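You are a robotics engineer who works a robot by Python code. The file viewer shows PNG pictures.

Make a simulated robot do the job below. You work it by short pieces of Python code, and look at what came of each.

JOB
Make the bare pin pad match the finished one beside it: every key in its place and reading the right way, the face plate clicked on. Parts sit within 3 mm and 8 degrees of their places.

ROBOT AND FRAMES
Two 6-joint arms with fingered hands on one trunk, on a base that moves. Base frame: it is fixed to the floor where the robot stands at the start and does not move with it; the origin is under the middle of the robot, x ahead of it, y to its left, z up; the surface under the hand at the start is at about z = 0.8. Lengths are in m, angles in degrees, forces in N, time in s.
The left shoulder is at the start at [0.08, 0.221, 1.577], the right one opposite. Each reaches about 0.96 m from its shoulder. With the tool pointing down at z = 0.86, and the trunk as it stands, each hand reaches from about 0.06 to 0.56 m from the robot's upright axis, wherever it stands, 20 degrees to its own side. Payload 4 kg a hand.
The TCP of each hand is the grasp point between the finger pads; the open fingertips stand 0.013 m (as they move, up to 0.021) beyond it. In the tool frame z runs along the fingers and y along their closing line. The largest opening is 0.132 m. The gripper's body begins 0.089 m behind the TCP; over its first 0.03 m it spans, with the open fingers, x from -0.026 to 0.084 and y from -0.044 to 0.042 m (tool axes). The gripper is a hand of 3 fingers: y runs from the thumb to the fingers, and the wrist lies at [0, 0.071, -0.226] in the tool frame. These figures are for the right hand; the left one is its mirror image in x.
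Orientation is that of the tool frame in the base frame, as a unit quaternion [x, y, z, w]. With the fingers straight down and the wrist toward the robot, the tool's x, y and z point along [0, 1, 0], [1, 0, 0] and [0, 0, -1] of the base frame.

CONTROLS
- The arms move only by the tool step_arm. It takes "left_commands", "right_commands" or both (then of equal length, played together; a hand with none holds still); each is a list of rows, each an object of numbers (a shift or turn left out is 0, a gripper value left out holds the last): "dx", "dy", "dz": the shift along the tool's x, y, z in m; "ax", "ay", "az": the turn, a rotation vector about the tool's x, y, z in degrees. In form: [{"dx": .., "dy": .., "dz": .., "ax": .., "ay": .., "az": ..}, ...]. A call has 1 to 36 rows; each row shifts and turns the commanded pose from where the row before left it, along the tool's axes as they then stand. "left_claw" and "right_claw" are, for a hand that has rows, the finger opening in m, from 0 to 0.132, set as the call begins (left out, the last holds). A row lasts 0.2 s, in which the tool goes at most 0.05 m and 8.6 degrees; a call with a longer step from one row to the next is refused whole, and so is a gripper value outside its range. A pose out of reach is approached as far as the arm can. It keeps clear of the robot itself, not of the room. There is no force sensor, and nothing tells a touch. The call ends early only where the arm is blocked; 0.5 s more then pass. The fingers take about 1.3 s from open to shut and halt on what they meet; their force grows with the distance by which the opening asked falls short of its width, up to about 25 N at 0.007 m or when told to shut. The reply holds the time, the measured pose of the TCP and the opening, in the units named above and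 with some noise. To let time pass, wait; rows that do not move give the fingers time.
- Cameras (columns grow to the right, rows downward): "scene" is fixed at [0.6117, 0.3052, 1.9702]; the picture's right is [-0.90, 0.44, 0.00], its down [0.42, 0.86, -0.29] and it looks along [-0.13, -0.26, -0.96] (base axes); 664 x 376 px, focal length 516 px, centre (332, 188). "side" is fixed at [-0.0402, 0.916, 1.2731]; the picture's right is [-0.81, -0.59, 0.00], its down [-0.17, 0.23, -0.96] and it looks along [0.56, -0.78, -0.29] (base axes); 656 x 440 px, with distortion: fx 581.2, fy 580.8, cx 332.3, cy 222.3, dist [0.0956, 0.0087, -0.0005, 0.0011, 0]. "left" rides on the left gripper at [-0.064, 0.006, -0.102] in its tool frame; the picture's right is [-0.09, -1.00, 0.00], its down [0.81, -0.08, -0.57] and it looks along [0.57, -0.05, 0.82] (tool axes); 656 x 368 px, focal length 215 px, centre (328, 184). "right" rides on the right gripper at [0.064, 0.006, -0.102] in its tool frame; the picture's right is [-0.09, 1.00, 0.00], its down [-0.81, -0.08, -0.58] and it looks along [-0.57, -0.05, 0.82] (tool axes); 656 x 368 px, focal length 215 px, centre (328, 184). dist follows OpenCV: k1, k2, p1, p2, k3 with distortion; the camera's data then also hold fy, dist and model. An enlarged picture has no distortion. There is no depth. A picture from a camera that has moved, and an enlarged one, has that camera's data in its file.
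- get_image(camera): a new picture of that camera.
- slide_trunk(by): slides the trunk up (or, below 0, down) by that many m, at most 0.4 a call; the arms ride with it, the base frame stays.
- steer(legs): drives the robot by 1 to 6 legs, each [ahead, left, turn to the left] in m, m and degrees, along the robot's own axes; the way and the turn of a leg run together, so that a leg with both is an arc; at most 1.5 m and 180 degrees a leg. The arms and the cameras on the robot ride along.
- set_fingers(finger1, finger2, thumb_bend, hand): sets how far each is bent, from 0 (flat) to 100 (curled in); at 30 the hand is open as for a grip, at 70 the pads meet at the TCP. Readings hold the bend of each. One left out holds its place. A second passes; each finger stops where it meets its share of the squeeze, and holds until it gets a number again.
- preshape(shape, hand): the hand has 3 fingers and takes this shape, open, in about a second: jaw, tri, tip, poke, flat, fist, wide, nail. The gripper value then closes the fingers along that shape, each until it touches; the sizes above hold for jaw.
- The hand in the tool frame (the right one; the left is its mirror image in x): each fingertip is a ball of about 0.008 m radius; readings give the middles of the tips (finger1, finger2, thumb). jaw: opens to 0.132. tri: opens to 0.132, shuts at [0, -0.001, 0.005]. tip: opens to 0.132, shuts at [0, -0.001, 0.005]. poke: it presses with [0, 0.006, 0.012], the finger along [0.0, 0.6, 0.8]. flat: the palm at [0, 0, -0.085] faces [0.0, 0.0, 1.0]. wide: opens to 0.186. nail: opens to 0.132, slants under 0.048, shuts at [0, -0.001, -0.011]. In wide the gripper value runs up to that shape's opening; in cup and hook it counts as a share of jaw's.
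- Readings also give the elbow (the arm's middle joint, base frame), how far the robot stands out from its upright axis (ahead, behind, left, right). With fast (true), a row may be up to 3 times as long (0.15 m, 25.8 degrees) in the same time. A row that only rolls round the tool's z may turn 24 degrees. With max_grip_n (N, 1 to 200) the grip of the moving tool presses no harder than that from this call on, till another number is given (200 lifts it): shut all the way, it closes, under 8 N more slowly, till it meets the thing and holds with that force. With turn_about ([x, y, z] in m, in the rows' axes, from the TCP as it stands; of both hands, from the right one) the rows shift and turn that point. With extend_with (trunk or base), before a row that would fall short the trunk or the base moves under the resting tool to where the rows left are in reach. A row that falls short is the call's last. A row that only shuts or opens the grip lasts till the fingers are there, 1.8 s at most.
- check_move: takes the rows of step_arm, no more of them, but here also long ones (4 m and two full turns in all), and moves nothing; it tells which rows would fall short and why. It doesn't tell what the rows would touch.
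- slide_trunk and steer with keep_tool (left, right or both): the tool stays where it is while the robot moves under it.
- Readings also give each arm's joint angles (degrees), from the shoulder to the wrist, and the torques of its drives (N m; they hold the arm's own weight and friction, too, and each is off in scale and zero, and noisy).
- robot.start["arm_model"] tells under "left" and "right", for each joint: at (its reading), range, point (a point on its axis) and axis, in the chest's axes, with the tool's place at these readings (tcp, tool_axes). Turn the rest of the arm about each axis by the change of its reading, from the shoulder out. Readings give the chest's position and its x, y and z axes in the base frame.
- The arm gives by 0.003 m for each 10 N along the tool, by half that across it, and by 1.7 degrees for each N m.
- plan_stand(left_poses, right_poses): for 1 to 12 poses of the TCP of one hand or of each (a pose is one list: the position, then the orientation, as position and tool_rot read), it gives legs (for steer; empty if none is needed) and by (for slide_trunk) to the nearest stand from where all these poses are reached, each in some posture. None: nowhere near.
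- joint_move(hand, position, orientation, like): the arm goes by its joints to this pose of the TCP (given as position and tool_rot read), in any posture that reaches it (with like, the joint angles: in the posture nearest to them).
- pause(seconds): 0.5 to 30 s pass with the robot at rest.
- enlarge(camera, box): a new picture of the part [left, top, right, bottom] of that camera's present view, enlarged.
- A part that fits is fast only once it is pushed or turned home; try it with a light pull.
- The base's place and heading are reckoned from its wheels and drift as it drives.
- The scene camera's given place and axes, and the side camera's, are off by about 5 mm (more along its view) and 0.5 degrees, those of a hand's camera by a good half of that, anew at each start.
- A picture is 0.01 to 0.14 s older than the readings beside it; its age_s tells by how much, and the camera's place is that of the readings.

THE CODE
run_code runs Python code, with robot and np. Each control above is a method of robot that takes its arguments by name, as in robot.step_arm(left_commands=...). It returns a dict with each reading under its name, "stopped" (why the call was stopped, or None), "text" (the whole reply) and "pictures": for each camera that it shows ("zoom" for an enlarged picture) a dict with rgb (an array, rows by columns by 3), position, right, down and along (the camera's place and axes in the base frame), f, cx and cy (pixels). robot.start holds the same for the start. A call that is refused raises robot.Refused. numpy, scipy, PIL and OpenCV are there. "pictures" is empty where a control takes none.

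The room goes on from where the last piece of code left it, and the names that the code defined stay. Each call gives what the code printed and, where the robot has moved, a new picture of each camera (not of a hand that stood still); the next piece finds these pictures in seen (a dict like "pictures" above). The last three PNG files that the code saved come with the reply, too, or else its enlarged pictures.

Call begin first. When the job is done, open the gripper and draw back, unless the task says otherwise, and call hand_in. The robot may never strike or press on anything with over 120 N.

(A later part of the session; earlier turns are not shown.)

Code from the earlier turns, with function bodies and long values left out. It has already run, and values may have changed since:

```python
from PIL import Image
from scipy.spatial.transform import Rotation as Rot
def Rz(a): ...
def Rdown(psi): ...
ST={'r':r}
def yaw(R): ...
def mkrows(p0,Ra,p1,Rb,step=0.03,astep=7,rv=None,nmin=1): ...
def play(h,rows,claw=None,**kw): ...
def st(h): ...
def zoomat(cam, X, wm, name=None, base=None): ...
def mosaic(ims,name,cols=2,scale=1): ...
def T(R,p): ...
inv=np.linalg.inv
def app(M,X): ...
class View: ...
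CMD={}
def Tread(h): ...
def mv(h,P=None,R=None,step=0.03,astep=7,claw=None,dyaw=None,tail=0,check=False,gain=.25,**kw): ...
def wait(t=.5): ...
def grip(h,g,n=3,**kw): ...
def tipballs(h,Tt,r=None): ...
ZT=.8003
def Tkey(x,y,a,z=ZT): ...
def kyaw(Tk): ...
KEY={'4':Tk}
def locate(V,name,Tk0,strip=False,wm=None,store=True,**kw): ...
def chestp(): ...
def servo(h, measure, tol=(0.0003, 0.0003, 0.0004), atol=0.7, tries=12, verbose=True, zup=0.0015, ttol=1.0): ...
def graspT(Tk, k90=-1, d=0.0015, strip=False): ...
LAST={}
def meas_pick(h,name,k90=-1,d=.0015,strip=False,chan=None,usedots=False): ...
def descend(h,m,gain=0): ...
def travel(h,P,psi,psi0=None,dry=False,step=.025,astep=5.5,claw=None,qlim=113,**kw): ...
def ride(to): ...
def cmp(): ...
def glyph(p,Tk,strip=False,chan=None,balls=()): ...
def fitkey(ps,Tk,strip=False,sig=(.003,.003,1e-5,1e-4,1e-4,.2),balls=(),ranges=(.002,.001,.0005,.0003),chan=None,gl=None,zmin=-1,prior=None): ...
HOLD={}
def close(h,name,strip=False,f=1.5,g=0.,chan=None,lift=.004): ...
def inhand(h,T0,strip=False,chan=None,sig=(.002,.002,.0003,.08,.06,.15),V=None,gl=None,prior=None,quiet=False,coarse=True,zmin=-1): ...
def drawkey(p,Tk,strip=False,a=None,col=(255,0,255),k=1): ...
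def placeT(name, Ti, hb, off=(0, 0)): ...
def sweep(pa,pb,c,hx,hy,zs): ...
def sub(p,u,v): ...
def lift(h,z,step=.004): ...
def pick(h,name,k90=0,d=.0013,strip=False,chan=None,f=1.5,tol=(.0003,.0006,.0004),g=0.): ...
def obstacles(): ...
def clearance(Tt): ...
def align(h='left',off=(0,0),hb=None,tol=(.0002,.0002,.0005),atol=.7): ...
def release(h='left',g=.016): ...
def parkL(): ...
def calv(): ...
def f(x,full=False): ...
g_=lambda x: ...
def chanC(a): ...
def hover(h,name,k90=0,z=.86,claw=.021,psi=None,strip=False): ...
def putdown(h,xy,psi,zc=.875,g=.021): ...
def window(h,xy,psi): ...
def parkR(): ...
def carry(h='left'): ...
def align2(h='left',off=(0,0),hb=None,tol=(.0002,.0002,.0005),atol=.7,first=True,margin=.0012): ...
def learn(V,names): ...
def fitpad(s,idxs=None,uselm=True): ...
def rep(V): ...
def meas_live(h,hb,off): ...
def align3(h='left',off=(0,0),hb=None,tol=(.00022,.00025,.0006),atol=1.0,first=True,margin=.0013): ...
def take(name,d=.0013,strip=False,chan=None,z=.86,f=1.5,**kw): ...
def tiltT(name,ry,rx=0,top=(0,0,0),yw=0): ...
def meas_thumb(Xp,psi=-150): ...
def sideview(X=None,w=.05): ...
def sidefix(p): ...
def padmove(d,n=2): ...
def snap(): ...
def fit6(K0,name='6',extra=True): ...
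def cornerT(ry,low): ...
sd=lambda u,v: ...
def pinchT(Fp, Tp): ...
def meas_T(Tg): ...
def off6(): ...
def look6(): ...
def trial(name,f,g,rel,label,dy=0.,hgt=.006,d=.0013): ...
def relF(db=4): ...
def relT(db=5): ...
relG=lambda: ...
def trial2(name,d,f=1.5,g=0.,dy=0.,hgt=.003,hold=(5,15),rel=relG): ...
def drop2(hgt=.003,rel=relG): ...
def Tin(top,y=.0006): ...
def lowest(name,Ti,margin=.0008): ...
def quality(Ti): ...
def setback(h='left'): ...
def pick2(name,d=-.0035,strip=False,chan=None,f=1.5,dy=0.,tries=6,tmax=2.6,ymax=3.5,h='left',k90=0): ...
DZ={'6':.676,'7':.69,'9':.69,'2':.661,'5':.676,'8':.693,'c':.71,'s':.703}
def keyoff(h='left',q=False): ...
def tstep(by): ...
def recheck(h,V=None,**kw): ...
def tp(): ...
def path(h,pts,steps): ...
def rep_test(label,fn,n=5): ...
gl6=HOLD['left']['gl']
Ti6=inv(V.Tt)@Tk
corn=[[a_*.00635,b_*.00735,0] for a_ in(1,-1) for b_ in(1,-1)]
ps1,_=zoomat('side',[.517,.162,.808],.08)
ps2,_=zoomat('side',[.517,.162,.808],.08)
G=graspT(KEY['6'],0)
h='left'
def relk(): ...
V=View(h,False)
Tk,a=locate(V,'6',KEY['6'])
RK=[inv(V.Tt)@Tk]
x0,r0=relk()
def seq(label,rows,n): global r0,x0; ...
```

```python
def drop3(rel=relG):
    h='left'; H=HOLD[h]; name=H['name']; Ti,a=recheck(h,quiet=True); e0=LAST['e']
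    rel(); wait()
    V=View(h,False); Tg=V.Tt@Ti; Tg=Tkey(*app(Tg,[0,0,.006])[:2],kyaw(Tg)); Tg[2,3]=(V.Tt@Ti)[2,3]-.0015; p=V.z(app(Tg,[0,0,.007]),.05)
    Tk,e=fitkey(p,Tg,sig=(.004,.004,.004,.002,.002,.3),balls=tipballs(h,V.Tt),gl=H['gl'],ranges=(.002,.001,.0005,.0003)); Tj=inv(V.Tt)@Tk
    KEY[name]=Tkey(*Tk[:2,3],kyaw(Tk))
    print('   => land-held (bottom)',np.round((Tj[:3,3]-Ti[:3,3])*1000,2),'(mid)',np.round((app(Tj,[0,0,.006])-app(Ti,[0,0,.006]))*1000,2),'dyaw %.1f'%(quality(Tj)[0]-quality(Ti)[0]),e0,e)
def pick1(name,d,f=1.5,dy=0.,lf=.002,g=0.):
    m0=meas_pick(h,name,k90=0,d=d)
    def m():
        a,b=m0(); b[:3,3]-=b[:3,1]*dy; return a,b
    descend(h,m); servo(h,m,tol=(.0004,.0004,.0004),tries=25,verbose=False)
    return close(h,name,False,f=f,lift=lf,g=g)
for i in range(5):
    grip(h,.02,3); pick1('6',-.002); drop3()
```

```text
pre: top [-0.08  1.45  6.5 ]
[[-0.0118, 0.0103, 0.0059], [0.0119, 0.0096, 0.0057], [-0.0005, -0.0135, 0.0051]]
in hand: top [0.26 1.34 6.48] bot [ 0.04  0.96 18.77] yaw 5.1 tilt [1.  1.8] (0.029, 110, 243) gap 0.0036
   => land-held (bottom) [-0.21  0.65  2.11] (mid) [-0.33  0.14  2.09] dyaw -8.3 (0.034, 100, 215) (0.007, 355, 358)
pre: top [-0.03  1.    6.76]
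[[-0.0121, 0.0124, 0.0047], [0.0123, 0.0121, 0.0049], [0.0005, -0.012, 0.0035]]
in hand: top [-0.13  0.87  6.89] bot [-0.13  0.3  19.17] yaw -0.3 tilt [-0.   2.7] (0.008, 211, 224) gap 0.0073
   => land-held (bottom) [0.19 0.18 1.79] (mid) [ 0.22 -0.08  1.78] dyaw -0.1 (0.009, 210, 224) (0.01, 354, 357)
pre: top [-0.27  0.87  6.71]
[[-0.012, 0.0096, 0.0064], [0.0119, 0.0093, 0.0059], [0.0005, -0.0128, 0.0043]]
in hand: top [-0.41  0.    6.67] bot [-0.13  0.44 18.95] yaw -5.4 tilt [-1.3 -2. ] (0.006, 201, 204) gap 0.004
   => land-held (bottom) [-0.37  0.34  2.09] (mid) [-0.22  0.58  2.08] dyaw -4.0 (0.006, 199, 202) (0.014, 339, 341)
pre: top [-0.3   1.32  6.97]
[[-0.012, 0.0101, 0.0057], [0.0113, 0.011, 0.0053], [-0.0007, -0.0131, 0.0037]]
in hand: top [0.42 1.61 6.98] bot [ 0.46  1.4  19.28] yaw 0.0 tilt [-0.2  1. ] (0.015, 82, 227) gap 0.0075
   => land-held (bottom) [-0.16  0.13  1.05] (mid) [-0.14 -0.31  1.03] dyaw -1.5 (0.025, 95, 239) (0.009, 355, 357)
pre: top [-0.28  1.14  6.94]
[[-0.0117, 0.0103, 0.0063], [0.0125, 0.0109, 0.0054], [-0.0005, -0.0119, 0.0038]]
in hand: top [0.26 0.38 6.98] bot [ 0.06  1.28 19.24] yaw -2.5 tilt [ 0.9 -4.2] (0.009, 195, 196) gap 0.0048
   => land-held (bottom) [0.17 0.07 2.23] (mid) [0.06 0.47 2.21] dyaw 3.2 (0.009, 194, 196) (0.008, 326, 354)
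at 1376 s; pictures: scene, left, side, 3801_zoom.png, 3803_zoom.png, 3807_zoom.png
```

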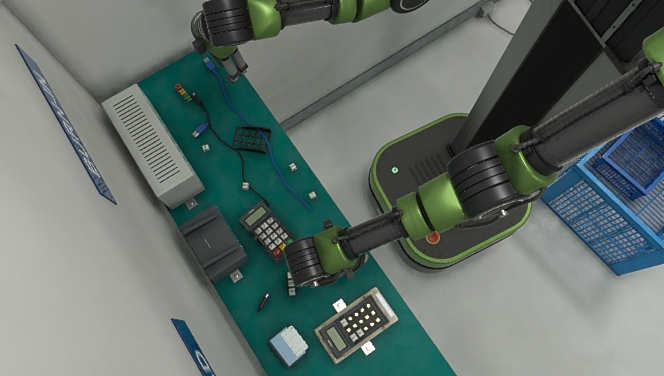

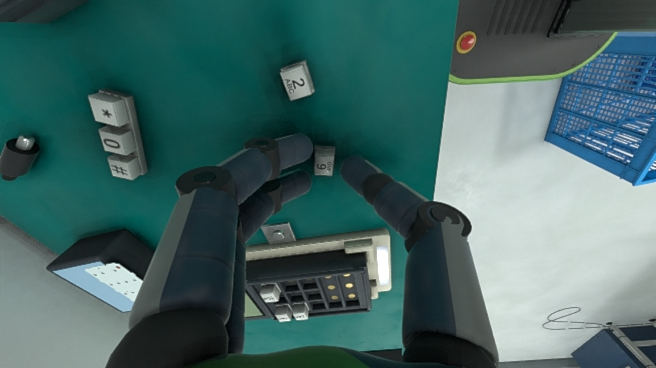

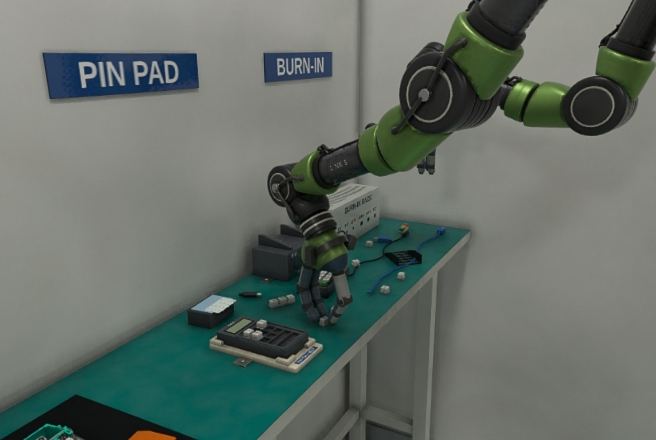

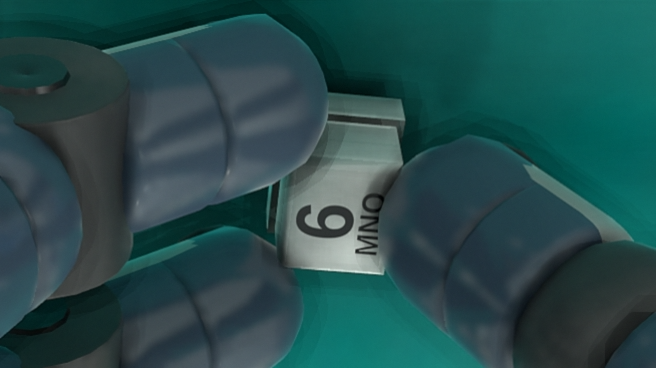

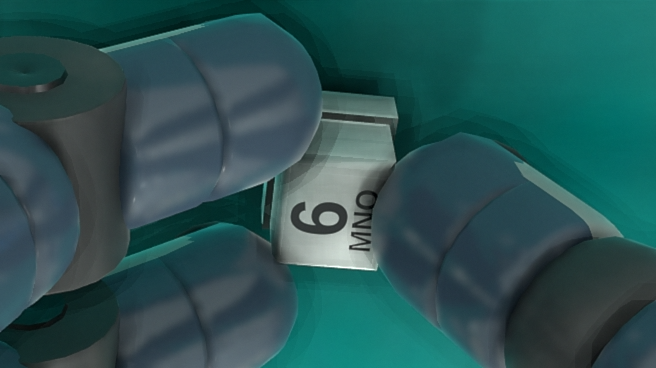

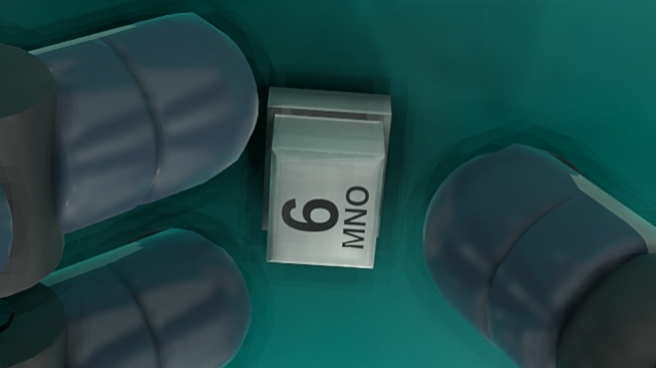

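```python
def bestfit(h,T0,strip=False,chan=None,gl=None,prior=None,V=None):
    V=V or View(h,False); p=V.z(app(V.Tt@T0,[0,0,.007]),.085 if strip else .05); B=tipballs(h,V.Tt); pr=V.Tt@(T0 if prior is None else prior); best=None
    ctr=T(np.eye(3),[0,0,.0125]); sig=(.002,.002,.0003,.08,.06,.15)
    starts=[(0,0,0,0)]+[(dx,dy,ya,ti) for ya in((0,) if strip else (0,-4,4)) for dx,dy in((0,-.001),(0,.001),(0,0),(.0005,-.0005),(-.0005,-.0005),(.0005,.0005),(-.0005,.0005)) for ti in (-dy*4000 if 0 else 0,)]
    for dx,dy,ya,ti in starts:
        Ts=V.Tt@T(np.eye(3),[dx,dy,0])@T0@T(Rz(ya),[0,0,0])
        T1,e=fitkey(p,Ts,strip,sig=(.003,.003,.0001,.005,.005,.15),balls=B,chan=chan,gl=gl,ranges=(.0006,.0005),zmin=.011)
        T1,e=fitkey(p,T1,strip,sig=sig,balls=B,chan=chan,gl=gl,prior=pr,ranges=(.0008,.0005,.0003,.0002))
        sc=e[1]/e[2]-e[0]*2
        if best is None or sc>best[0]: best=(sc,T1,e)
        if sc>.92: break
    _,Tk,e=best; LAST.update(V=V,p=p,Tk=Tk,e=e,strip=strip); return inv(V.Tt)@Tk,drawkey(p,Tk,strip)
def close(h,name,strip=False,f=1.5,g=0.,chan=None,lift=.004):
    V=LAST['V']; Ti0=inv(V.Tt)@LAST['Tk']; gl=glyph(LAST['p'],LAST['Tk'],strip,chan,tipballs(h,V.Tt))
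    r=grip(h,g,6,max_grip_n=f)
    mv(h,CMD[h][:3,3]+[0,0,lift],step=.002); wait()
    Ti,a=inhand(h,Ti0,strip,chan,gl=gl,prior=Ti0,quiet=True); e=LAST['e']
    if not e[1]>.9*e[2]:
        T2,a2=bestfit(h,Ti0,strip,chan,gl); e2=LAST['e']
        if e2[1]/e2[2]>e[1]/e[2]: Ti,a,e=T2,a2,e2
    LAST['e']=e; tp=np.array(ST['r'][h+'_fingertips'])*1000
    print('pre',np.round(app(Ti0,[0,0,.0123])*1000,2),'held',np.round(app(Ti,[0,0,.0123])*1000,2),'yaw %.1f'%quality(Ti)[0],'tilt',np.round(np.degrees(Ti[:2,2]),1),e,'gap',ST['r'][h+'_finger_gap'],'y',tp[:,1],'z',tp[:,2])
    HOLD[h]=dict(name=name,Ti=Ti,Ti0=Ti0,gl=gl,strip=strip,chan=chan); return a
for i in range(5):
    grip(h,.02,3); pick1('6',-.002,f=1.0); drop3()
```

```text
pre [-0.13  1.19  7.06] held [-0.15  1.42  7.03] yaw 0.6 tilt [0.1 1.1] (0.008, 232, 242) gap 0.0079 y [ 13.8  12.4 -12.3] z [4.9 4.7 4.1]
   => land-held (bottom) [0.32 0.27 1.79] (mid) [0.3  0.17 1.79] dyaw -2.1 (0.008, 230, 243) (0.009, 347, 357)
pre [0.22 1.38 6.85] held [0.49 0.93 6.73] yaw 0.9 tilt [ 0.4 -0.7] (0.009, 230, 236) gap 0.0071 y [ 12.   12.3 -12.4] z [4.3 5.9 4.4]
   => land-held (bottom) [-0.01  0.42  1.31] (mid) [-0.06  0.46  1.31] dyaw 2.2 (0.009, 229, 237) (0.009, 295, 300)
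pre [-0.01  0.9   6.9 ] held [-0.05  1.54  6.94] yaw 0.7 tilt [ 0.2 -0.5] (0.009, 163, 170) gap 0.0043 y [ 11.8  12.8 -10.3] z [4.7 5.2 5. ]
   => land-held (bottom) [-0.13 -0.04  1.7 ] (mid) [-0.14  0.06  1.7 ] dyaw -0.2 (0.008, 163, 170) (0.006, 294, 296)
pre [-0.13  0.97  6.48] held [ 0.08 -0.79  6.34] yaw 0.4 tilt [ 0.2 -4.4] (0.01, 221, 234) gap 0.0063 y [  9.4   9.7 -14.7] z [4.8 5.1 2.9]
   => land-held (bottom) [-0.07 -0.02  2.01] (mid) [-0.07  0.47  1.99] dyaw 0.1 (0.01, 222, 233) (0.007, 326, 354)
pre [0.04 0.98 7.11] held [0.24 0.05 6.9 ] yaw 0.2 tilt [ 1.9 -2.5] (0.013, 222, 227) gap 0.0066 y [ 10.6  10.8 -13. ] z [5.3 6.3 3.6]
   => land-held (bottom) [0.02 0.17 2.21] (mid) [-0.15  0.41  2.2 ] dyaw 1.9 (0.013, 221, 227) (0.006, 325, 327)
at 1447 s; pictures: scene, left, side, 3993_zoom.png, 3995_zoom.png, 3999_zoom.png
```

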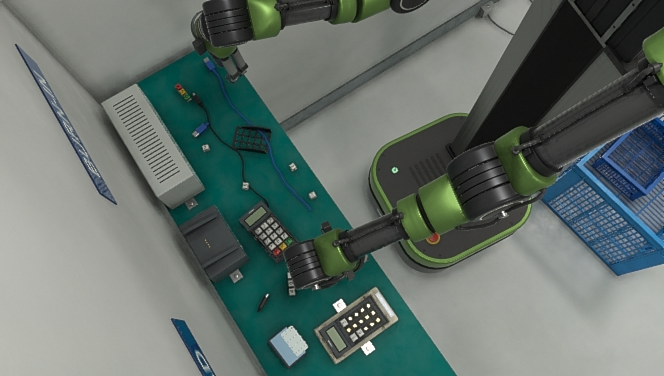

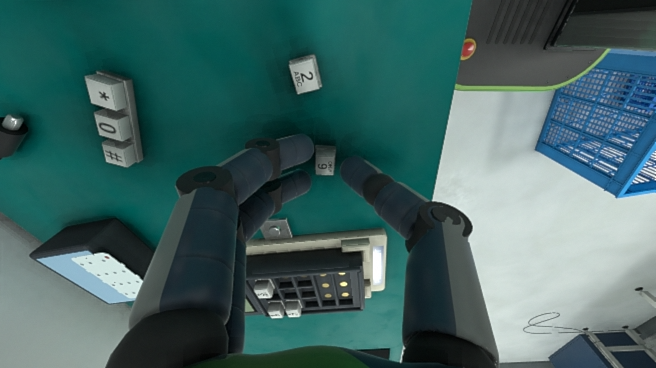

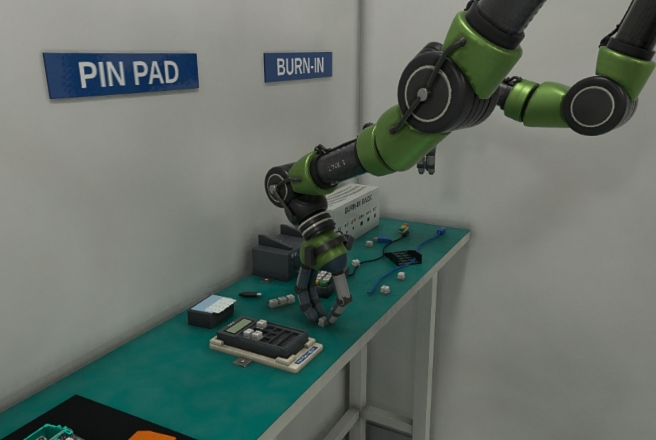

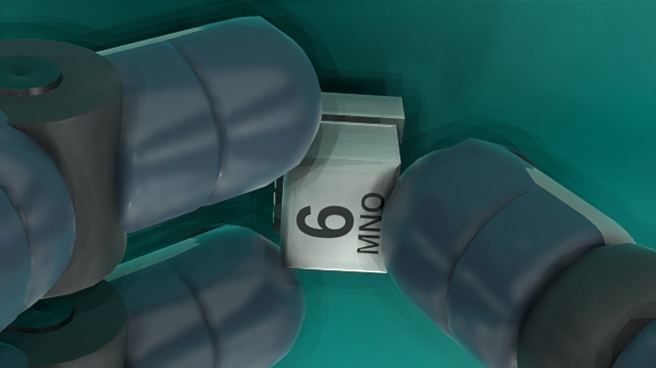

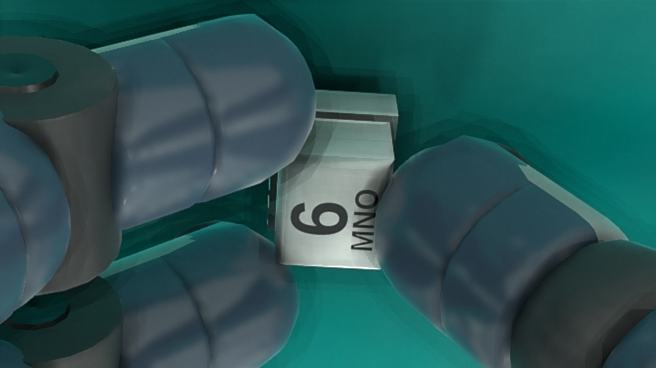

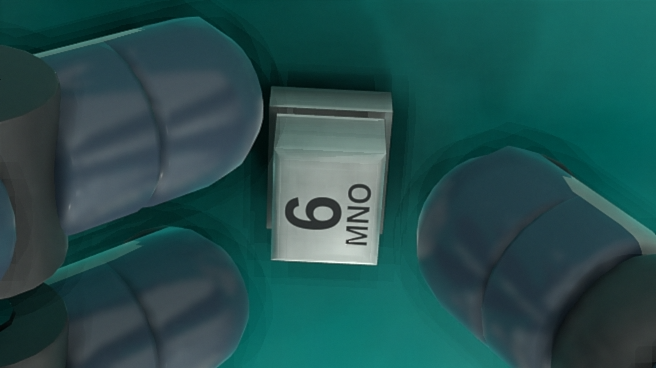

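```python
grip(h,.02,3); pick1('6',-.0023,f=1.0,lf=.004)
P,R=CMD[h][:3,3].copy(),CMD[h][:3,:3].copy()
def infree(h='left'):
    H=HOLD[h]; V=View(h,False); p=V.z(app(V.Tt@H['Ti'],[0,0,.007]),.085 if H['strip'] else .05)
    Tk,e=fitkey(p,V.Tt@H['Ti'],H['strip'],sig=(.002,.002,.002,.08,.06,.15),balls=tipballs(h,V.Tt),chan=H['chan'],gl=H['gl'],ranges=(.0005,.0003,.0002)); Ti=inv(V.Tt)@Tk
    print('top',np.round(app(Ti,[0,0,.0123])*1000,2),'yaw %.1f'%quality(Ti)[0],np.round(np.degrees(Ti[:2,2]),1),e,ST['r'][h+'_finger_gap'],ST['r']['clock']); return Ti
infree()
for j in range(5):
    for i in range(6):
        path(h,[(P+[-.002,.003,.003],Rz(2)@R),(P,R)],[.005,.005 if i%2 else .0004]); wait(.5)
    infree()
```

```text
pre [-0.27  1.17  7.35] held [-0.33 -0.66  7.35] yaw -2.9 tilt [-1.4 -3. ] (0.009, 195, 197) gap 0.0042 y [ 10.3   9.8 -12.8] z [5.9 6.  3.9]
top [-0.3  -0.67  7.41] yaw -3.0 [-1.4 -3.1] (0.007, 193, 196) 0.0042 1462.1
top [-0.33 -0.67  7.41] yaw -3.1 [-1.5 -3.4] (0.007, 194, 196) 0.0042 1478.1
top [-0.23 -0.6   7.32] yaw -3.5 [-0.2 -2.3] (0.007, 194, 197) 0.0043 1494.4
top [-0.75 -0.62  7.17] yaw -4.4 [-0.9 -1. ] (0.055, 63, 201) 0.0046 1510.7
top [-0.35 -0.96  7.07] yaw -3.9 [-1.4 -0.4] (0.041, 56, 190) 0.0048 1527.1
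top [-0.49 -0.8   7.49] yaw -4.0 [-1.   0.6] (0.042, 34, 196) 0.0049 1543.5
at 1543 s; pictures: scene, left, side, 4081_zoom.png, 4095_zoom.png, 4109_zoom.png
```

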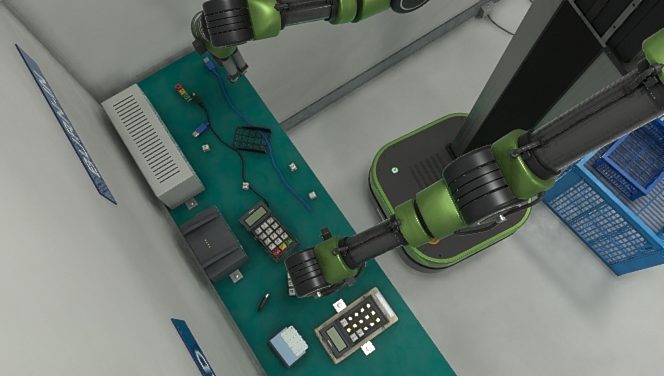

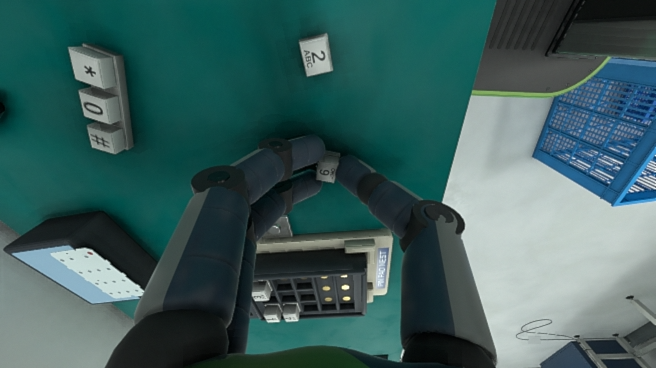

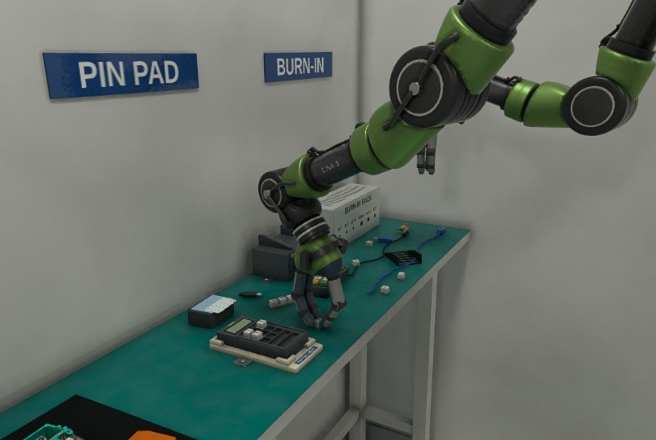

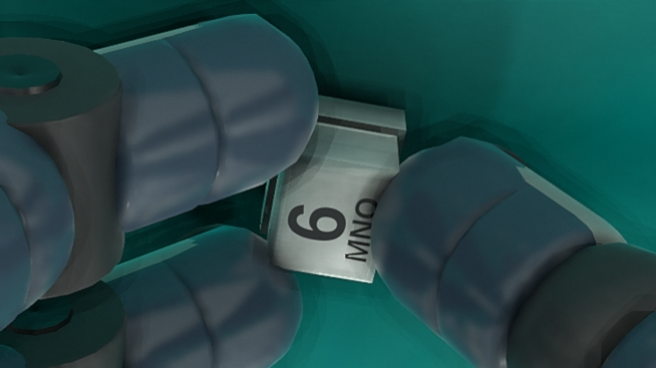

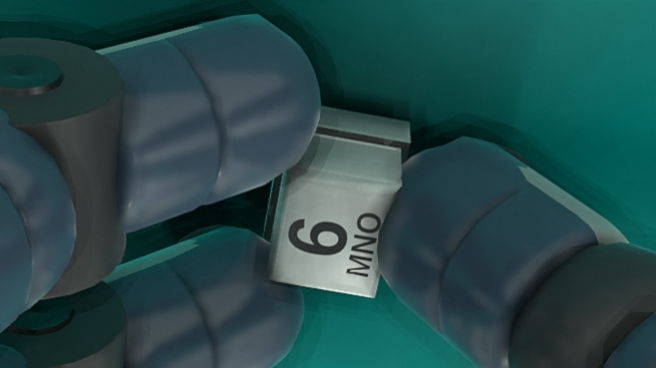

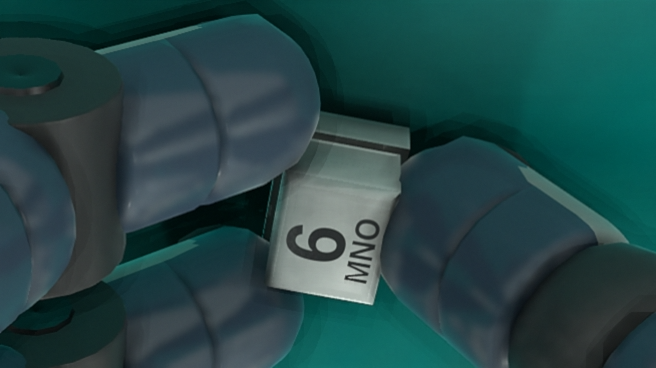

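```python
st('left'); print(CMD[h][:3,3]); CMD[h]=Tread(h)
grip(h,.02,4); lift(h,.83,.003); wait()
V=View(h,False); Tk,a=locate(V,'6',Tkey(*(CMD[h][:2,3]+[-.0005,0]),yaw(CMD[h][:3,:3])-6),ranges=(.004,.002,.001,.0005,.0003)); Image.fromarray(a).save('z0.png')
```

```text
left [0.5201 0.1715 0.8147] yaw -2.59 z [ 0.0013 -0.0043 -1.    ] gap 0.0049 q [-5.7, 30.0, 0.0, 34.3, 2.2, -104.1, 2.7] chest [0.0046, 0.0001, 1.5301] t 1543.5
[0.5176 0.1633 0.8235]
6 [520.77 171.06 800.3 ] yaw -10.5 tilt [ 0. -0.] (0.032, 219, 220)
at 1548 s; pictures: scene, left, side, z0.png
```

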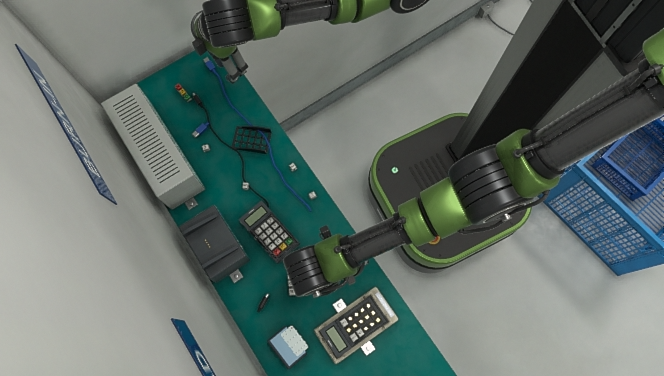

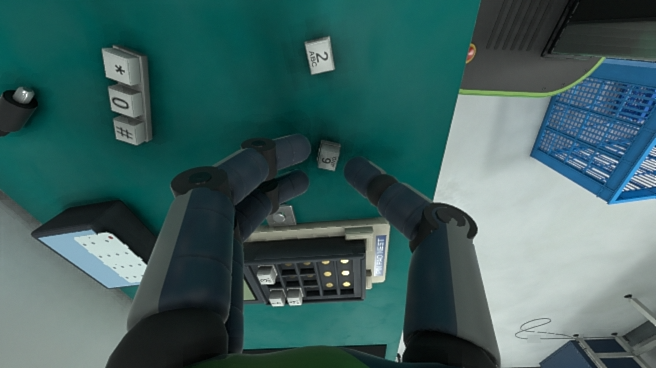

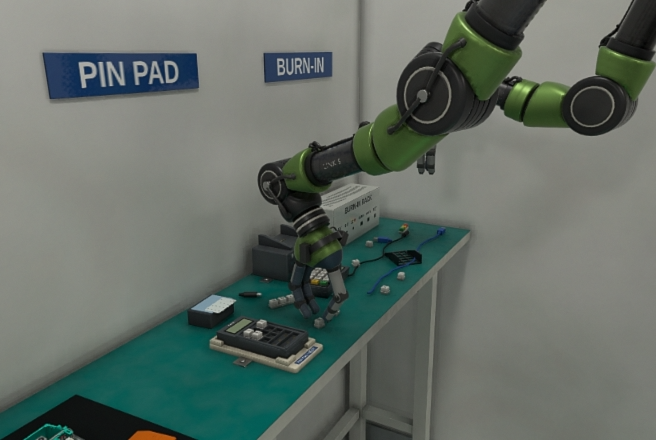

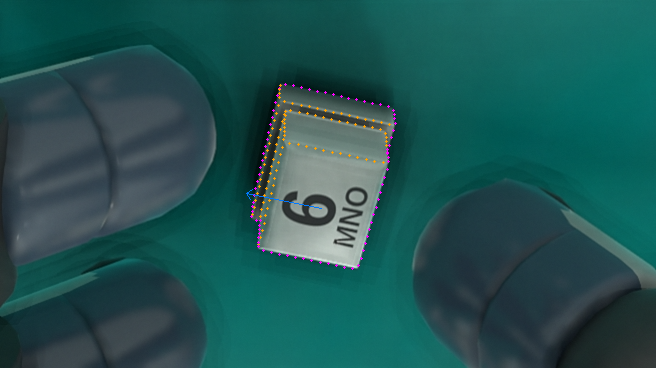

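```python
G=graspT(KEY['6'],0); mv(h,np.r_[G[:2,3],.831],G[:3,:3],gain=0); wait()
V=View(h,False); Tk,a=locate(V,'6',KEY['6']); RK=[inv(V.Tt)@Tk]; xt,_=relk()
def strat(label,mk,n=12):
    E=[]; e=(relk()[0]-xt)/1000
    for i in range(n):
        play(h,mk(-e)); wait(.5); e=(relk()[0]-xt)/1000; E.append(e*1000)
    E=np.array(E); print(label,'mean',np.round(E.mean(0),2),'sd',np.round(E.std(0),2),'lag1',np.round([np.corrcoef(E[1:,k],E[:-1,k])[0,1] for k in range(3)],2)); print(np.round(E.T,1)); CMD[h]=Tread(h)
rw=lambda d:dict(dx=float(d[0]),dy=float(d[1]),dz=float(d[2]))
strat('direct',lambda d:[rw(d),{}])
strat('hop',lambda d:[rw(d+[0,0,-.0015]),{},rw([0,0,.0015]),{}])
strat('half',lambda d:[rw(.5*d+[0,0,-.0015]),{},rw([0,0,.0015]),{}])
```

```text
6 [521.3  171.08 800.3 ] yaw -10.6 tilt [-0. -0.] (0.038, 244, 246)
direct mean [-0.01  0.01  0.09] sd [0.32 0.4  0.27] lag1 [-0.27 -0.37 -0.16]
[[ 0.   0.   0.   0.   0.   0.   0.5 -0.4  0.1 -0.6 -0.4  0.5]
 [ 0.   0.   0.   0.   0.   0.  -0.6  0.3 -0.4 -0.3  1.1 -0.2]
 [ 0.1  0.1  0.1  0.1  0.1  0.1 -0.1  0.   0.9 -0.   0.1 -0.2]]
hop mean [ 0.1  -0.08 -0.04] sd [0.65 0.44 0.69] lag1 [-0.55 -0.64 -0.04]
[[ 1.  -0.2  0.1 -0.2  0.4 -0.5  0.7 -1.5  0.8  0.5  0.4 -0.3]
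 [ 0.4 -0.4 -0.1  0.3 -0.4  0.1 -0.6  0.2  0.   0.4 -1.1  0.3]
 [ 0.9 -1.2 -0.4 -0.4 -0.1  0.7  0.2 -1.2 -0.2  0.9  0.6 -0.3]]
half mean [-0.05  0.25 -0.15] sd [0.56 0.48 0.57] lag1 [ 0.   -0.11 -0.45]
[[-0.8  0.  -1.3  0.4  0.3  0.1  0.7  0.5 -0.1 -0.6 -0.2  0.5]
 [ 0.7  0.4  0.4  0.7  0.4 -0.4  0.2 -0.3  0.5  1.  -0.7  0.1]
 [-0.3 -0.2 -0.3 -0.2 -0.4 -0.4  0.7 -0.3  1.3 -0.8 -0.  -0.8]]
at 1597 s; pictures: scene, left, side, 4264_zoom.png, 4268_zoom.png, 4272_zoom.png
```

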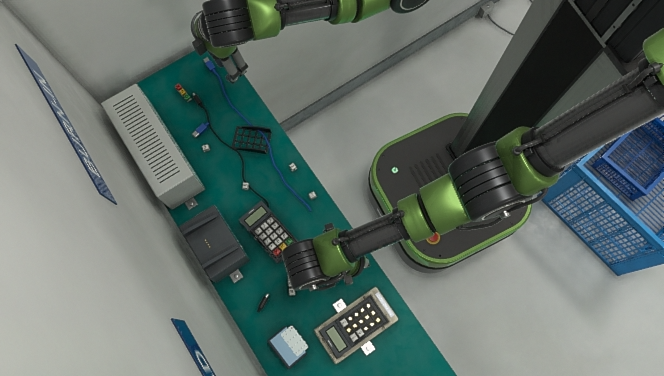

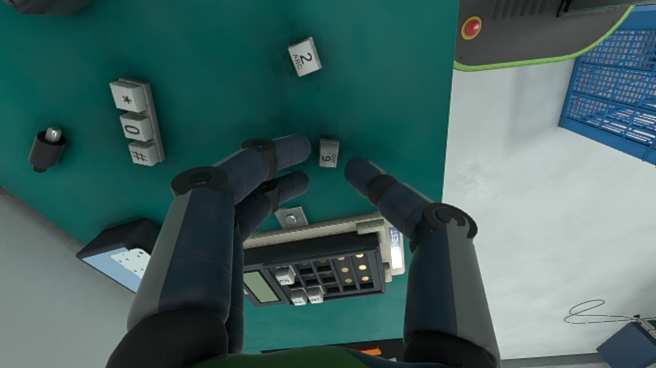

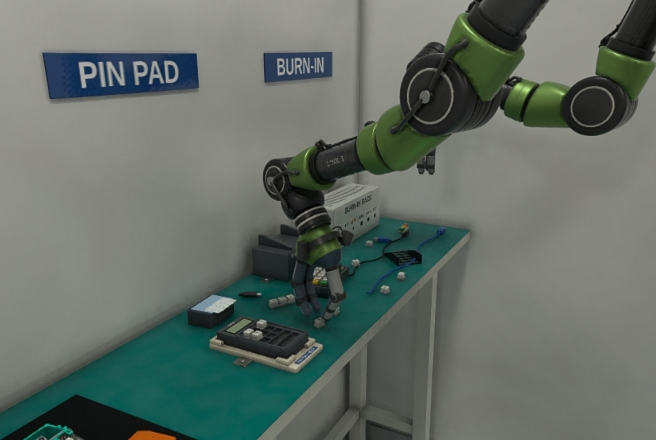

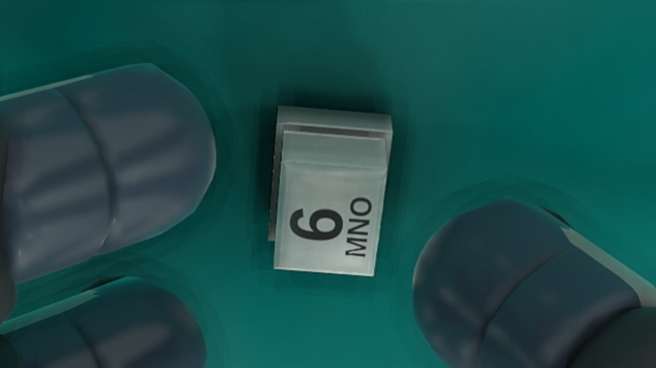

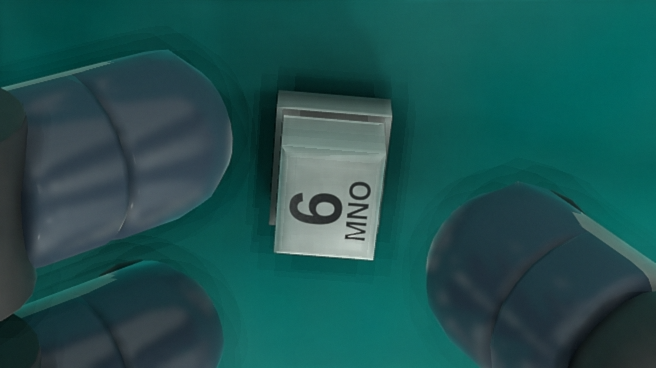

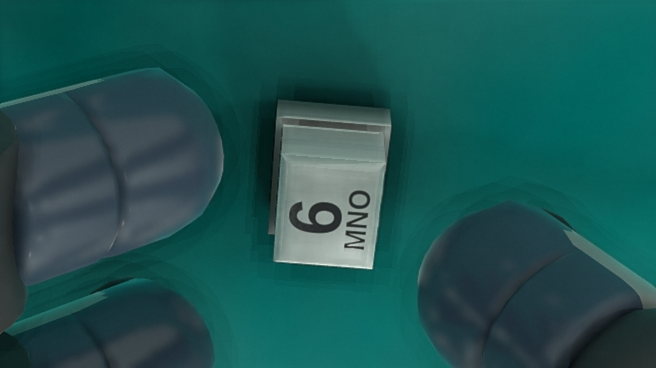

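```python
D=[]; rng=np.random.default_rng(0); Rt=CMD[h][:3,:3]
x,r=relk()
for i in range(24):
    d=-(x-xt)/1000*.7+rng.normal(0,.0004,3); ch=chestp()*1000
    play(h,[rw(d),{}]); r_imm=Tread(h)[:3,3]*1000; wait(.5); x2,r2=relk()
    D.append(np.r_[Rt@(x-xt),r,Rt@d*1000,Rt@(x2-xt),r2,r_imm,ch]); x,r=x2,r2
D=np.array(D); X0,Rd0,Dd,X1,Rd1,Ri,Ch=[D[:,3*k:3*k+3] for k in range(7)]
err=X1-X0-Dd; nz=Rd0-X0; nz-=nz.mean(0); nz1=Rd1-X1; nz1-=nz1.mean(0)
print('err sd',err.std(0),'mean',err.mean(0),'reading-true sd',nz.std(0))
for k in range(3):
    print(k,'corr(err,reading noise before) %.2f'%np.corrcoef(err[:,k],nz[:,k])[0,1],'after %.2f'%np.corrcoef(err[:,k],nz1[:,k])[0,1],'lag1 %.2f'%np.corrcoef(err[1:,k],err[:-1,k])[0,1],'with d %.2f'%np.corrcoef(err[:,k],Dd[:,k])[0,1])
print(np.round(np.c_[Dd,err,nz,Rd1-Rd0-Dd],2)); CMD[h]=Tread(h)
```

```text
err sd [0.4577 0.4032 0.4597] mean [-0.044  -0.0276 -0.0616] reading-true sd [0.4479 0.4089 0.6232]
0 corr(err,reading noise before) -0.16 after 0.01 lag1 -0.37 with d -0.01
1 corr(err,reading noise before) -0.20 after -0.14 lag1 -0.29 with d 0.23
2 corr(err,reading noise before) -0.20 after -0.02 lag1 -0.15 with d 0.10
[[-0.2  -0.29 -0.82  0.15 -0.48 -0.08  0.19 -0.59  0.69 -0.4   0.09 -1.18]
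 [-0.33  0.27 -0.08 -0.23  0.39  0.13 -0.36 -0.02 -0.41 -0.17  0.43  0.18]
 [ 0.74  0.17  0.31 -0.18  0.25 -0.31 -0.3   0.01 -0.36 -0.74  0.33  0.29]
 [-0.46 -1.02  0.01  0.42  0.34 -1.01 -0.86  0.1   0.24  1.26  0.42 -1.91]
 [-0.35 -0.99  1.23 -1.07 -0.25 -0.09 -0.02  0.17 -0.66 -1.15 -0.61 -0.63]
 [ 0.63  0.53  0.06  0.05 -0.16  0.87 -0.1  -0.19 -1.2  -0.13  0.07  1.04]
 [ 0.86  0.6  -0.66  0.23 -0.36 -0.05 -0.28  0.04 -1.02  0.64 -0.8   0.86]
 [-0.5   0.93 -0.36  0.35  0.63 -0.66  0.13 -0.4  -0.11  1.3   0.97 -0.74]
 [-0.13 -0.4   0.79 -0.87 -0.53  0.34  1.08 -0.07 -0.19 -2.17 -0.5   0.71]
 [ 0.22 -0.42 -0.38 -0.17  0.33  0.51 -0.22 -0.03  0.18 -0.22  0.42  0.48]
 [ 0.28 -0.41 -0.32 -0.4  -0.29 -0.73 -0.26  0.06  0.15 -0.88 -0.79 -0.88]
 [ 0.65  0.66  0.21  0.15  0.5  -0.16 -0.74 -0.44 -0.    1.15  1.54  0.89]
 [-0.14 -0.6  -0.    0.04 -0.13 -0.01  0.26  0.6   1.05  0.14 -0.1   0.  ]
 [-0.35  0.84 -0.29  0.76 -0.7   0.39  0.36  0.63  1.05  0.65 -0.74  0.39]
 [ 0.15  0.53  0.14 -0.72  0.12 -0.08  0.25  0.59  1.05 -0.65  0.07 -0.14]
 [ 0.7  -0.63 -0.58  0.46  0.45 -0.55  0.32  0.54  0.99  0.1  -0.87 -2.32]
 [-0.01  0.34  0.85  0.47 -0.07  0.1  -0.03 -0.78 -0.78 -0.39  0.56  0.65]
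 [-1.08 -0.93  0.07 -0.43 -0.42  0.17 -0.89 -0.15 -0.23  0.48 -0.87 -0.07]
 [ 0.13 -0.05 -0.01  0.15  0.31  0.02  0.01 -0.6  -0.47  0.07  0.25  0.01]
 [-0.54  0.67  0.42 -0.01 -0.06 -0.32 -0.07 -0.66 -0.48  0.54  0.83  0.28]
 [-0.23 -0.21 -0.61  0.23  0.19  0.59  0.48  0.23  0.12  0.23  0.21  0.61]
 [ 0.35 -0.33  0.2  -0.36  0.34 -0.22  0.49  0.24  0.14 -0.35  0.33 -0.2 ]
 [ 0.9   0.41 -0.14 -0.56 -0.16 -0.82  0.5   0.24  0.16 -1.    0.09 -0.86]
 [-0.11 -1.16  0.51  0.5  -0.91  0.47  0.06  0.49  0.12 -0.69 -0.74 -0.71]]
at 1622 s; pictures: scene, side, 4363_zoom.png, 4367_zoom.png, 4371_zoom.png
```

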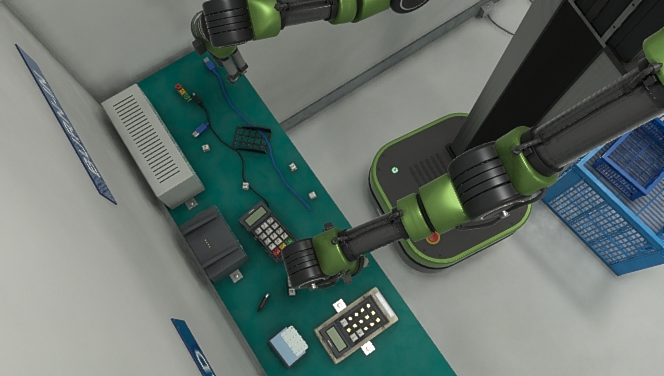

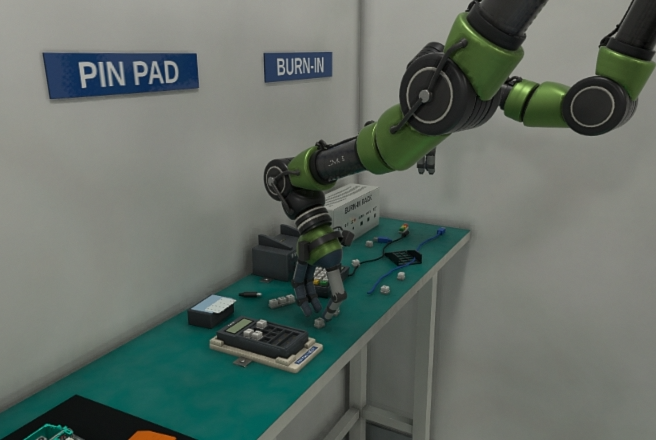

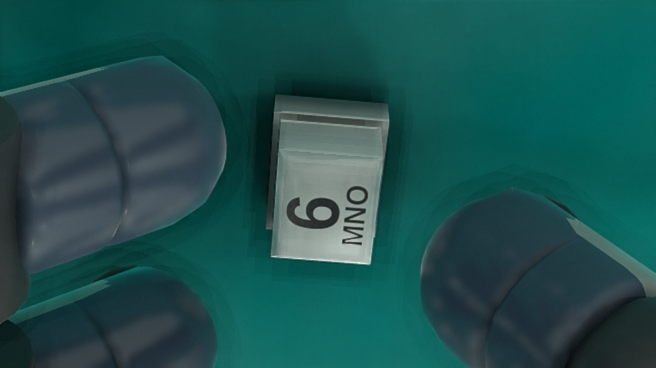

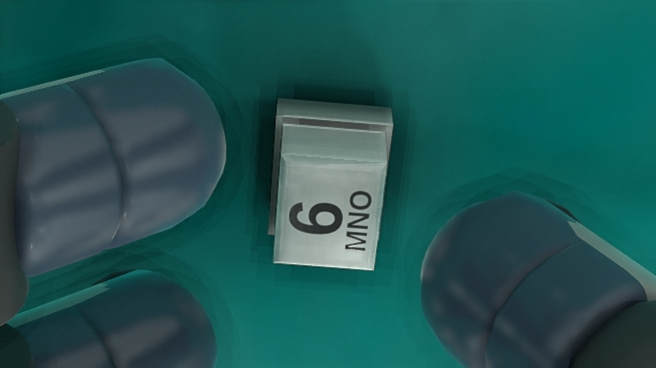

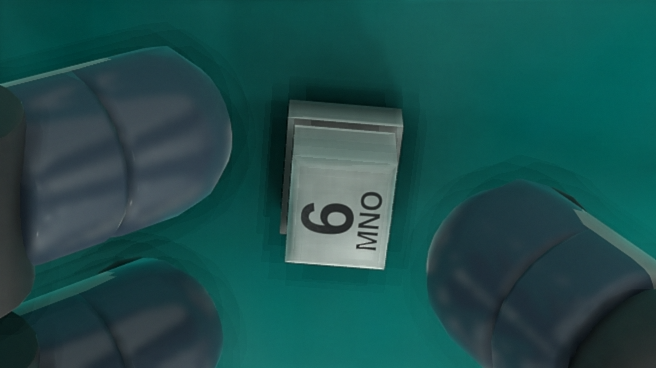

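```python
def servo(h,measure,tol=(.0003,.0003,.0004),atol=.7,tries=30,verbose=False,zup=.0012,ttol=1.0,gain=.75):
    last=None
    for k in range(tries):
        Ta,Tg=measure(); e=Ta[:3,3]-Tg[:3,3]; ea=Rot.from_matrix(Ta[:3,:3]@Tg[:3,:3].T).as_rotvec(); et=Tg[:3,:3].T@e
        if verbose: print('  servo',k,np.round(et*1000,2),np.round(np.degrees(ea),2))
        LAST['tries']=k
        if np.all(np.abs(et)<=np.array(tol)) and abs(np.degrees(ea[2]))<atol and np.degrees(np.hypot(*ea[:2]))<ttol: return True
        if k==tries-1: return False
        M=Tread(h); R=M[:3,:3]; d=-e*(gain if np.linalg.norm(e)<.0015 else 1); R2=R
        if abs(np.degrees(ea[2]))>atol*.8 or np.degrees(np.hypot(*ea[:2]))>ttol*.8: R2=Rot.from_rotvec(-ea*.8).as_matrix()@R
        z=np.zeros(3)
        if last is not None and np.linalg.norm(e-last)<.00012: u=d+[0,0,zup]; rows=mkrows(z,R,u,R2)+mkrows(u,R2,d,R2)
        else: rows=mkrows(z,R,d,R2,step=.004)
        last=e; r=play(h,rows+[{}]); wait(.5); CMD[h]=Tread(h)
        if r['stopped']: raise Exception('servo stopped')
def pick2(name,d=-.002,strip=False,chan=None,f=1.0,dy=0.,tries=8,tmax=2.2,ymax=1.8,h='left',k90=0,zr=(.0058,.0074)):
    for k in range(tries):
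        m0=meas_pick(h,name,k90=k90,d=d,strip=strip,chan=chan)
        def m():
            a,b=m0(); b[:3,3]-=b[:3,1]*dy; return a,b
        descend(h,m)
        if not servo(h,m,tol=(.0003,.0003,.0004),tries=40): raise Exception('no align')
        a=close(h,name,strip,f=f,chan=chan,lift=.003); Ti=HOLD[h]['Ti']; yw,tl=quality(Ti); e=LAST['e']; zt=app(Ti,[0,0,.0123])[2]
        if abs(yw)<ymax and tl<tmax and e[1]>.88*e[2] and ST['r'][h+'_finger_gap']>.003 and zr[0]<zt<zr[1]: mosaic([a],'m1.png'); return True
        setback(h)
    return False
def carry2(h='left'):
    H=HOLD[h]; G=placeT(H['name'],H['Ti'],.0185); z=G[2,3]; cz=z+DZ[H['name']]+.005
    by=cz-chestp()[2]
    if by>0: ride(cz)
    if abs(CMD[h][2,3]-(z+max(0,-by)))>.002: lift(h,z+max(0,-by),.006)
    if by<0: ride(cz)
    ps=yaw(CMD[h][:3,:3]); pg=yaw(G[:3,:3])
    if abs(ps-pg)>65: travel(h,G[:3,3]+[0,0,.003],pg+60*np.sign(ps-pg),step=.015,astep=4)
    travel(h,G[:3,3],pg,step=.015,astep=4); wait()
ok=pick2('6'); print(ok)
if ok: infree(); carry2(); keyoff()
```

```text
pre [-0.02  1.3   7.06] held [ 0.11 -0.84  7.1 ] yaw 3.5 tilt [-0. -6.] (0.014, 168, 198) gap 0.0057 y [ 10.1  10.5 -12.9] z [4.4 5.1 3.7]
6 [521.03 170.54 800.3 ] yaw -9.0 tilt [ 0. -0.] (0.028, 205, 207)
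pre [-0.04  1.01  6.7 ] held [0.01 1.03 6.68] yaw -0.3 tilt [ 0.1 -1.8] (0.007, 205, 207) gap 0.0039 y [ 11.7  11.5 -11.4] z [6.7 6.4 5.1]
True
top [0.   1.03 6.67] yaw -0.4 [ 0.1 -1.8] (0.007, 203, 207) 0.0039 1647.6
key off well [ 2.73  0.84 18.98] yaw -0.5 tilt [-2.4  0.3] | top in hand [-0.02  1.04  6.68] (0.008, 201, 209) (4, 9) 0.123 chest 1.5387 gap 0.0039
at 1653 s; pictures: scene, right, left, side, m1.png
```

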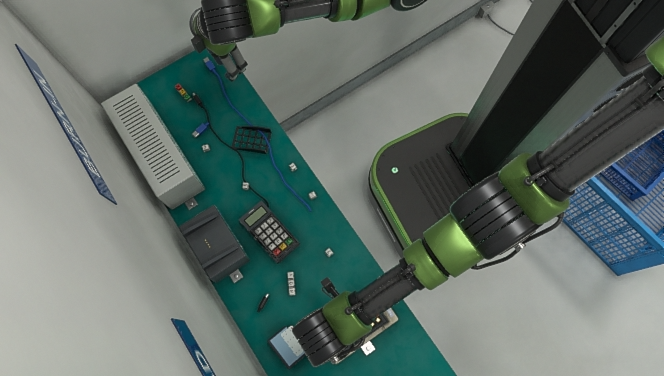

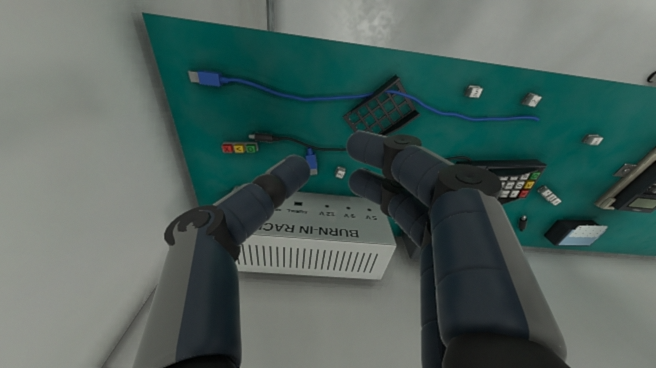

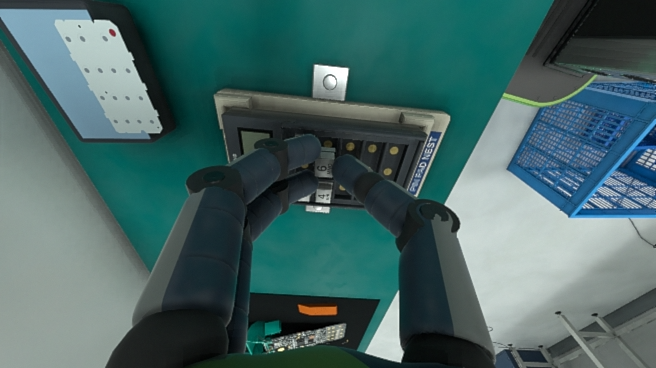

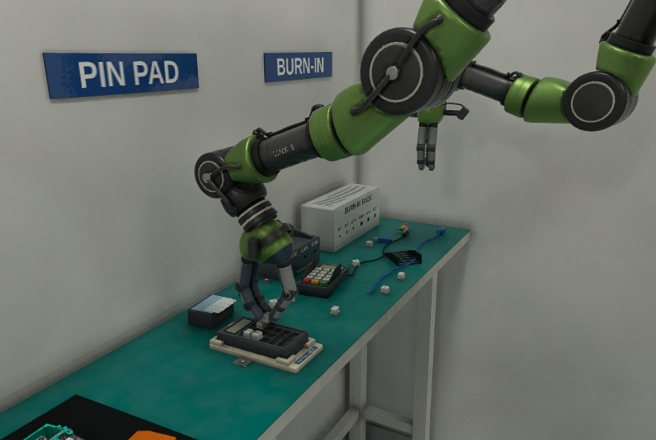

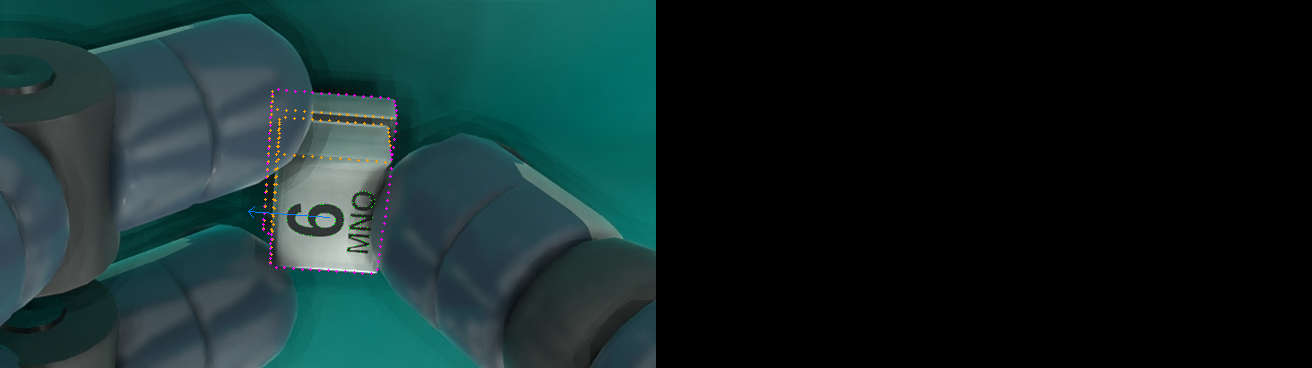

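```python
def back(xy=(.528,.175),psi=0,h='left'):
    z=CMD[h][2,3]; travel(h,np.r_[xy,z],psi,step=.015,astep=4); w=window(h,xy,psi); dz=(w[0]+w[1])/2; print(w)
    zt=ZT+HOLD[h]['Ti'][2,3]+.004; lift(h,chestp()[2]-dz+.004,.005) if chestp()[2]-dz+.004>zt else None
    ride(chestp()[2]+zt-CMD[h][2,3]); wait(); setback(h)
back(); st(h)
for i in range(5):
    grip(h,.02,3); pick1('6',-.002,f=1.0,g=.006); drop3()
```

```text
(0.68, 0.71)
6 [529.78 173.57 800.3 ] yaw 2.1 tilt [ 0. -0.] (0.034, 204, 206)
left [0.5279 0.1731 0.821 ] yaw 0.16 z [ 0.0028 -0.0028 -1.    ] gap 0.0197 q [-5.1, 28.1, 0.0, 41.4, 3.6, -109.0, 5.2] chest [0.0043, -0.0004, 1.5154] t 1661.7
pre [-0.02  1.05  6.96] held [-0.02  0.05  6.83] yaw -0.3 tilt [-0.1 -2.3] (0.007, 207, 207) gap 0.0074 y [ 10.7  10.5 -12.5] z [5.1 4.9 4. ]
   => land-held (bottom) [-0.09  0.09  1.59] (mid) [-0.1   0.33  1.59] dyaw -1.6 (0.009, 208, 209) (0.006, 342, 345)
pre [0.04 1.39 6.44] held [-0.16  0.19  6.37] yaw 3.2 tilt [-0.2 -1. ] (0.008, 238, 266) gap 0.009 y [ 12.2  11.4 -14.6] z [5.6 5.5 4.3]
   => land-held (bottom) [ 0.57 -0.01  2.45] (mid) [0.59 0.1  2.45] dyaw 0.4 (0.007, 241, 297) (0.01, 320, 326)
pre [-0.44  1.22  7.03] held [-0.19 -0.4   7.04] yaw -1.2 tilt [ 2.2 -7.6] (0.013, 201, 202) gap 0.0069 y [ 11.3  10.9 -12.6] z [4.7 5.1 4.6]
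   => land-held (bottom) [0.13 0.11 1.78] (mid) [-0.06  0.9   1.72] dyaw -0.9 (0.014, 200, 202) (0.008, 323, 326)
pre [-0.04  1.38  6.56] held [-0.11  1.65  6.61] yaw 3.3 tilt [-3.   2.9] (0.021, 221, 221) gap 0.0071 y [ 13.   11.7 -10.9] z [5.  4.5 3.9]
   => land-held (bottom) [0.31 0.85 1.82] (mid) [0.61 0.55 1.8 ] dyaw -2.5 (0.022, 221, 221) (0.008, 295, 296)
pre [-0.06  0.85  6.78] held [0.47 0.59 6.63] yaw -3.2 tilt [ 6.2 -0.4] (0.012, 236, 241) gap 0.0089 y [ 11.8  11.4 -12.9] z [4.8 5.1 4.7]
   => land-held (bottom) [-0.28  0.09  2.14] (mid) [-0.94  0.12  2.1 ] dyaw 0.7 (0.012, 234, 239) (0.011, 343, 346)
at 1719 s; pictures: scene, right, left, side, 4636_zoom.png, 4638_zoom.png, 4642_zoom.png
```

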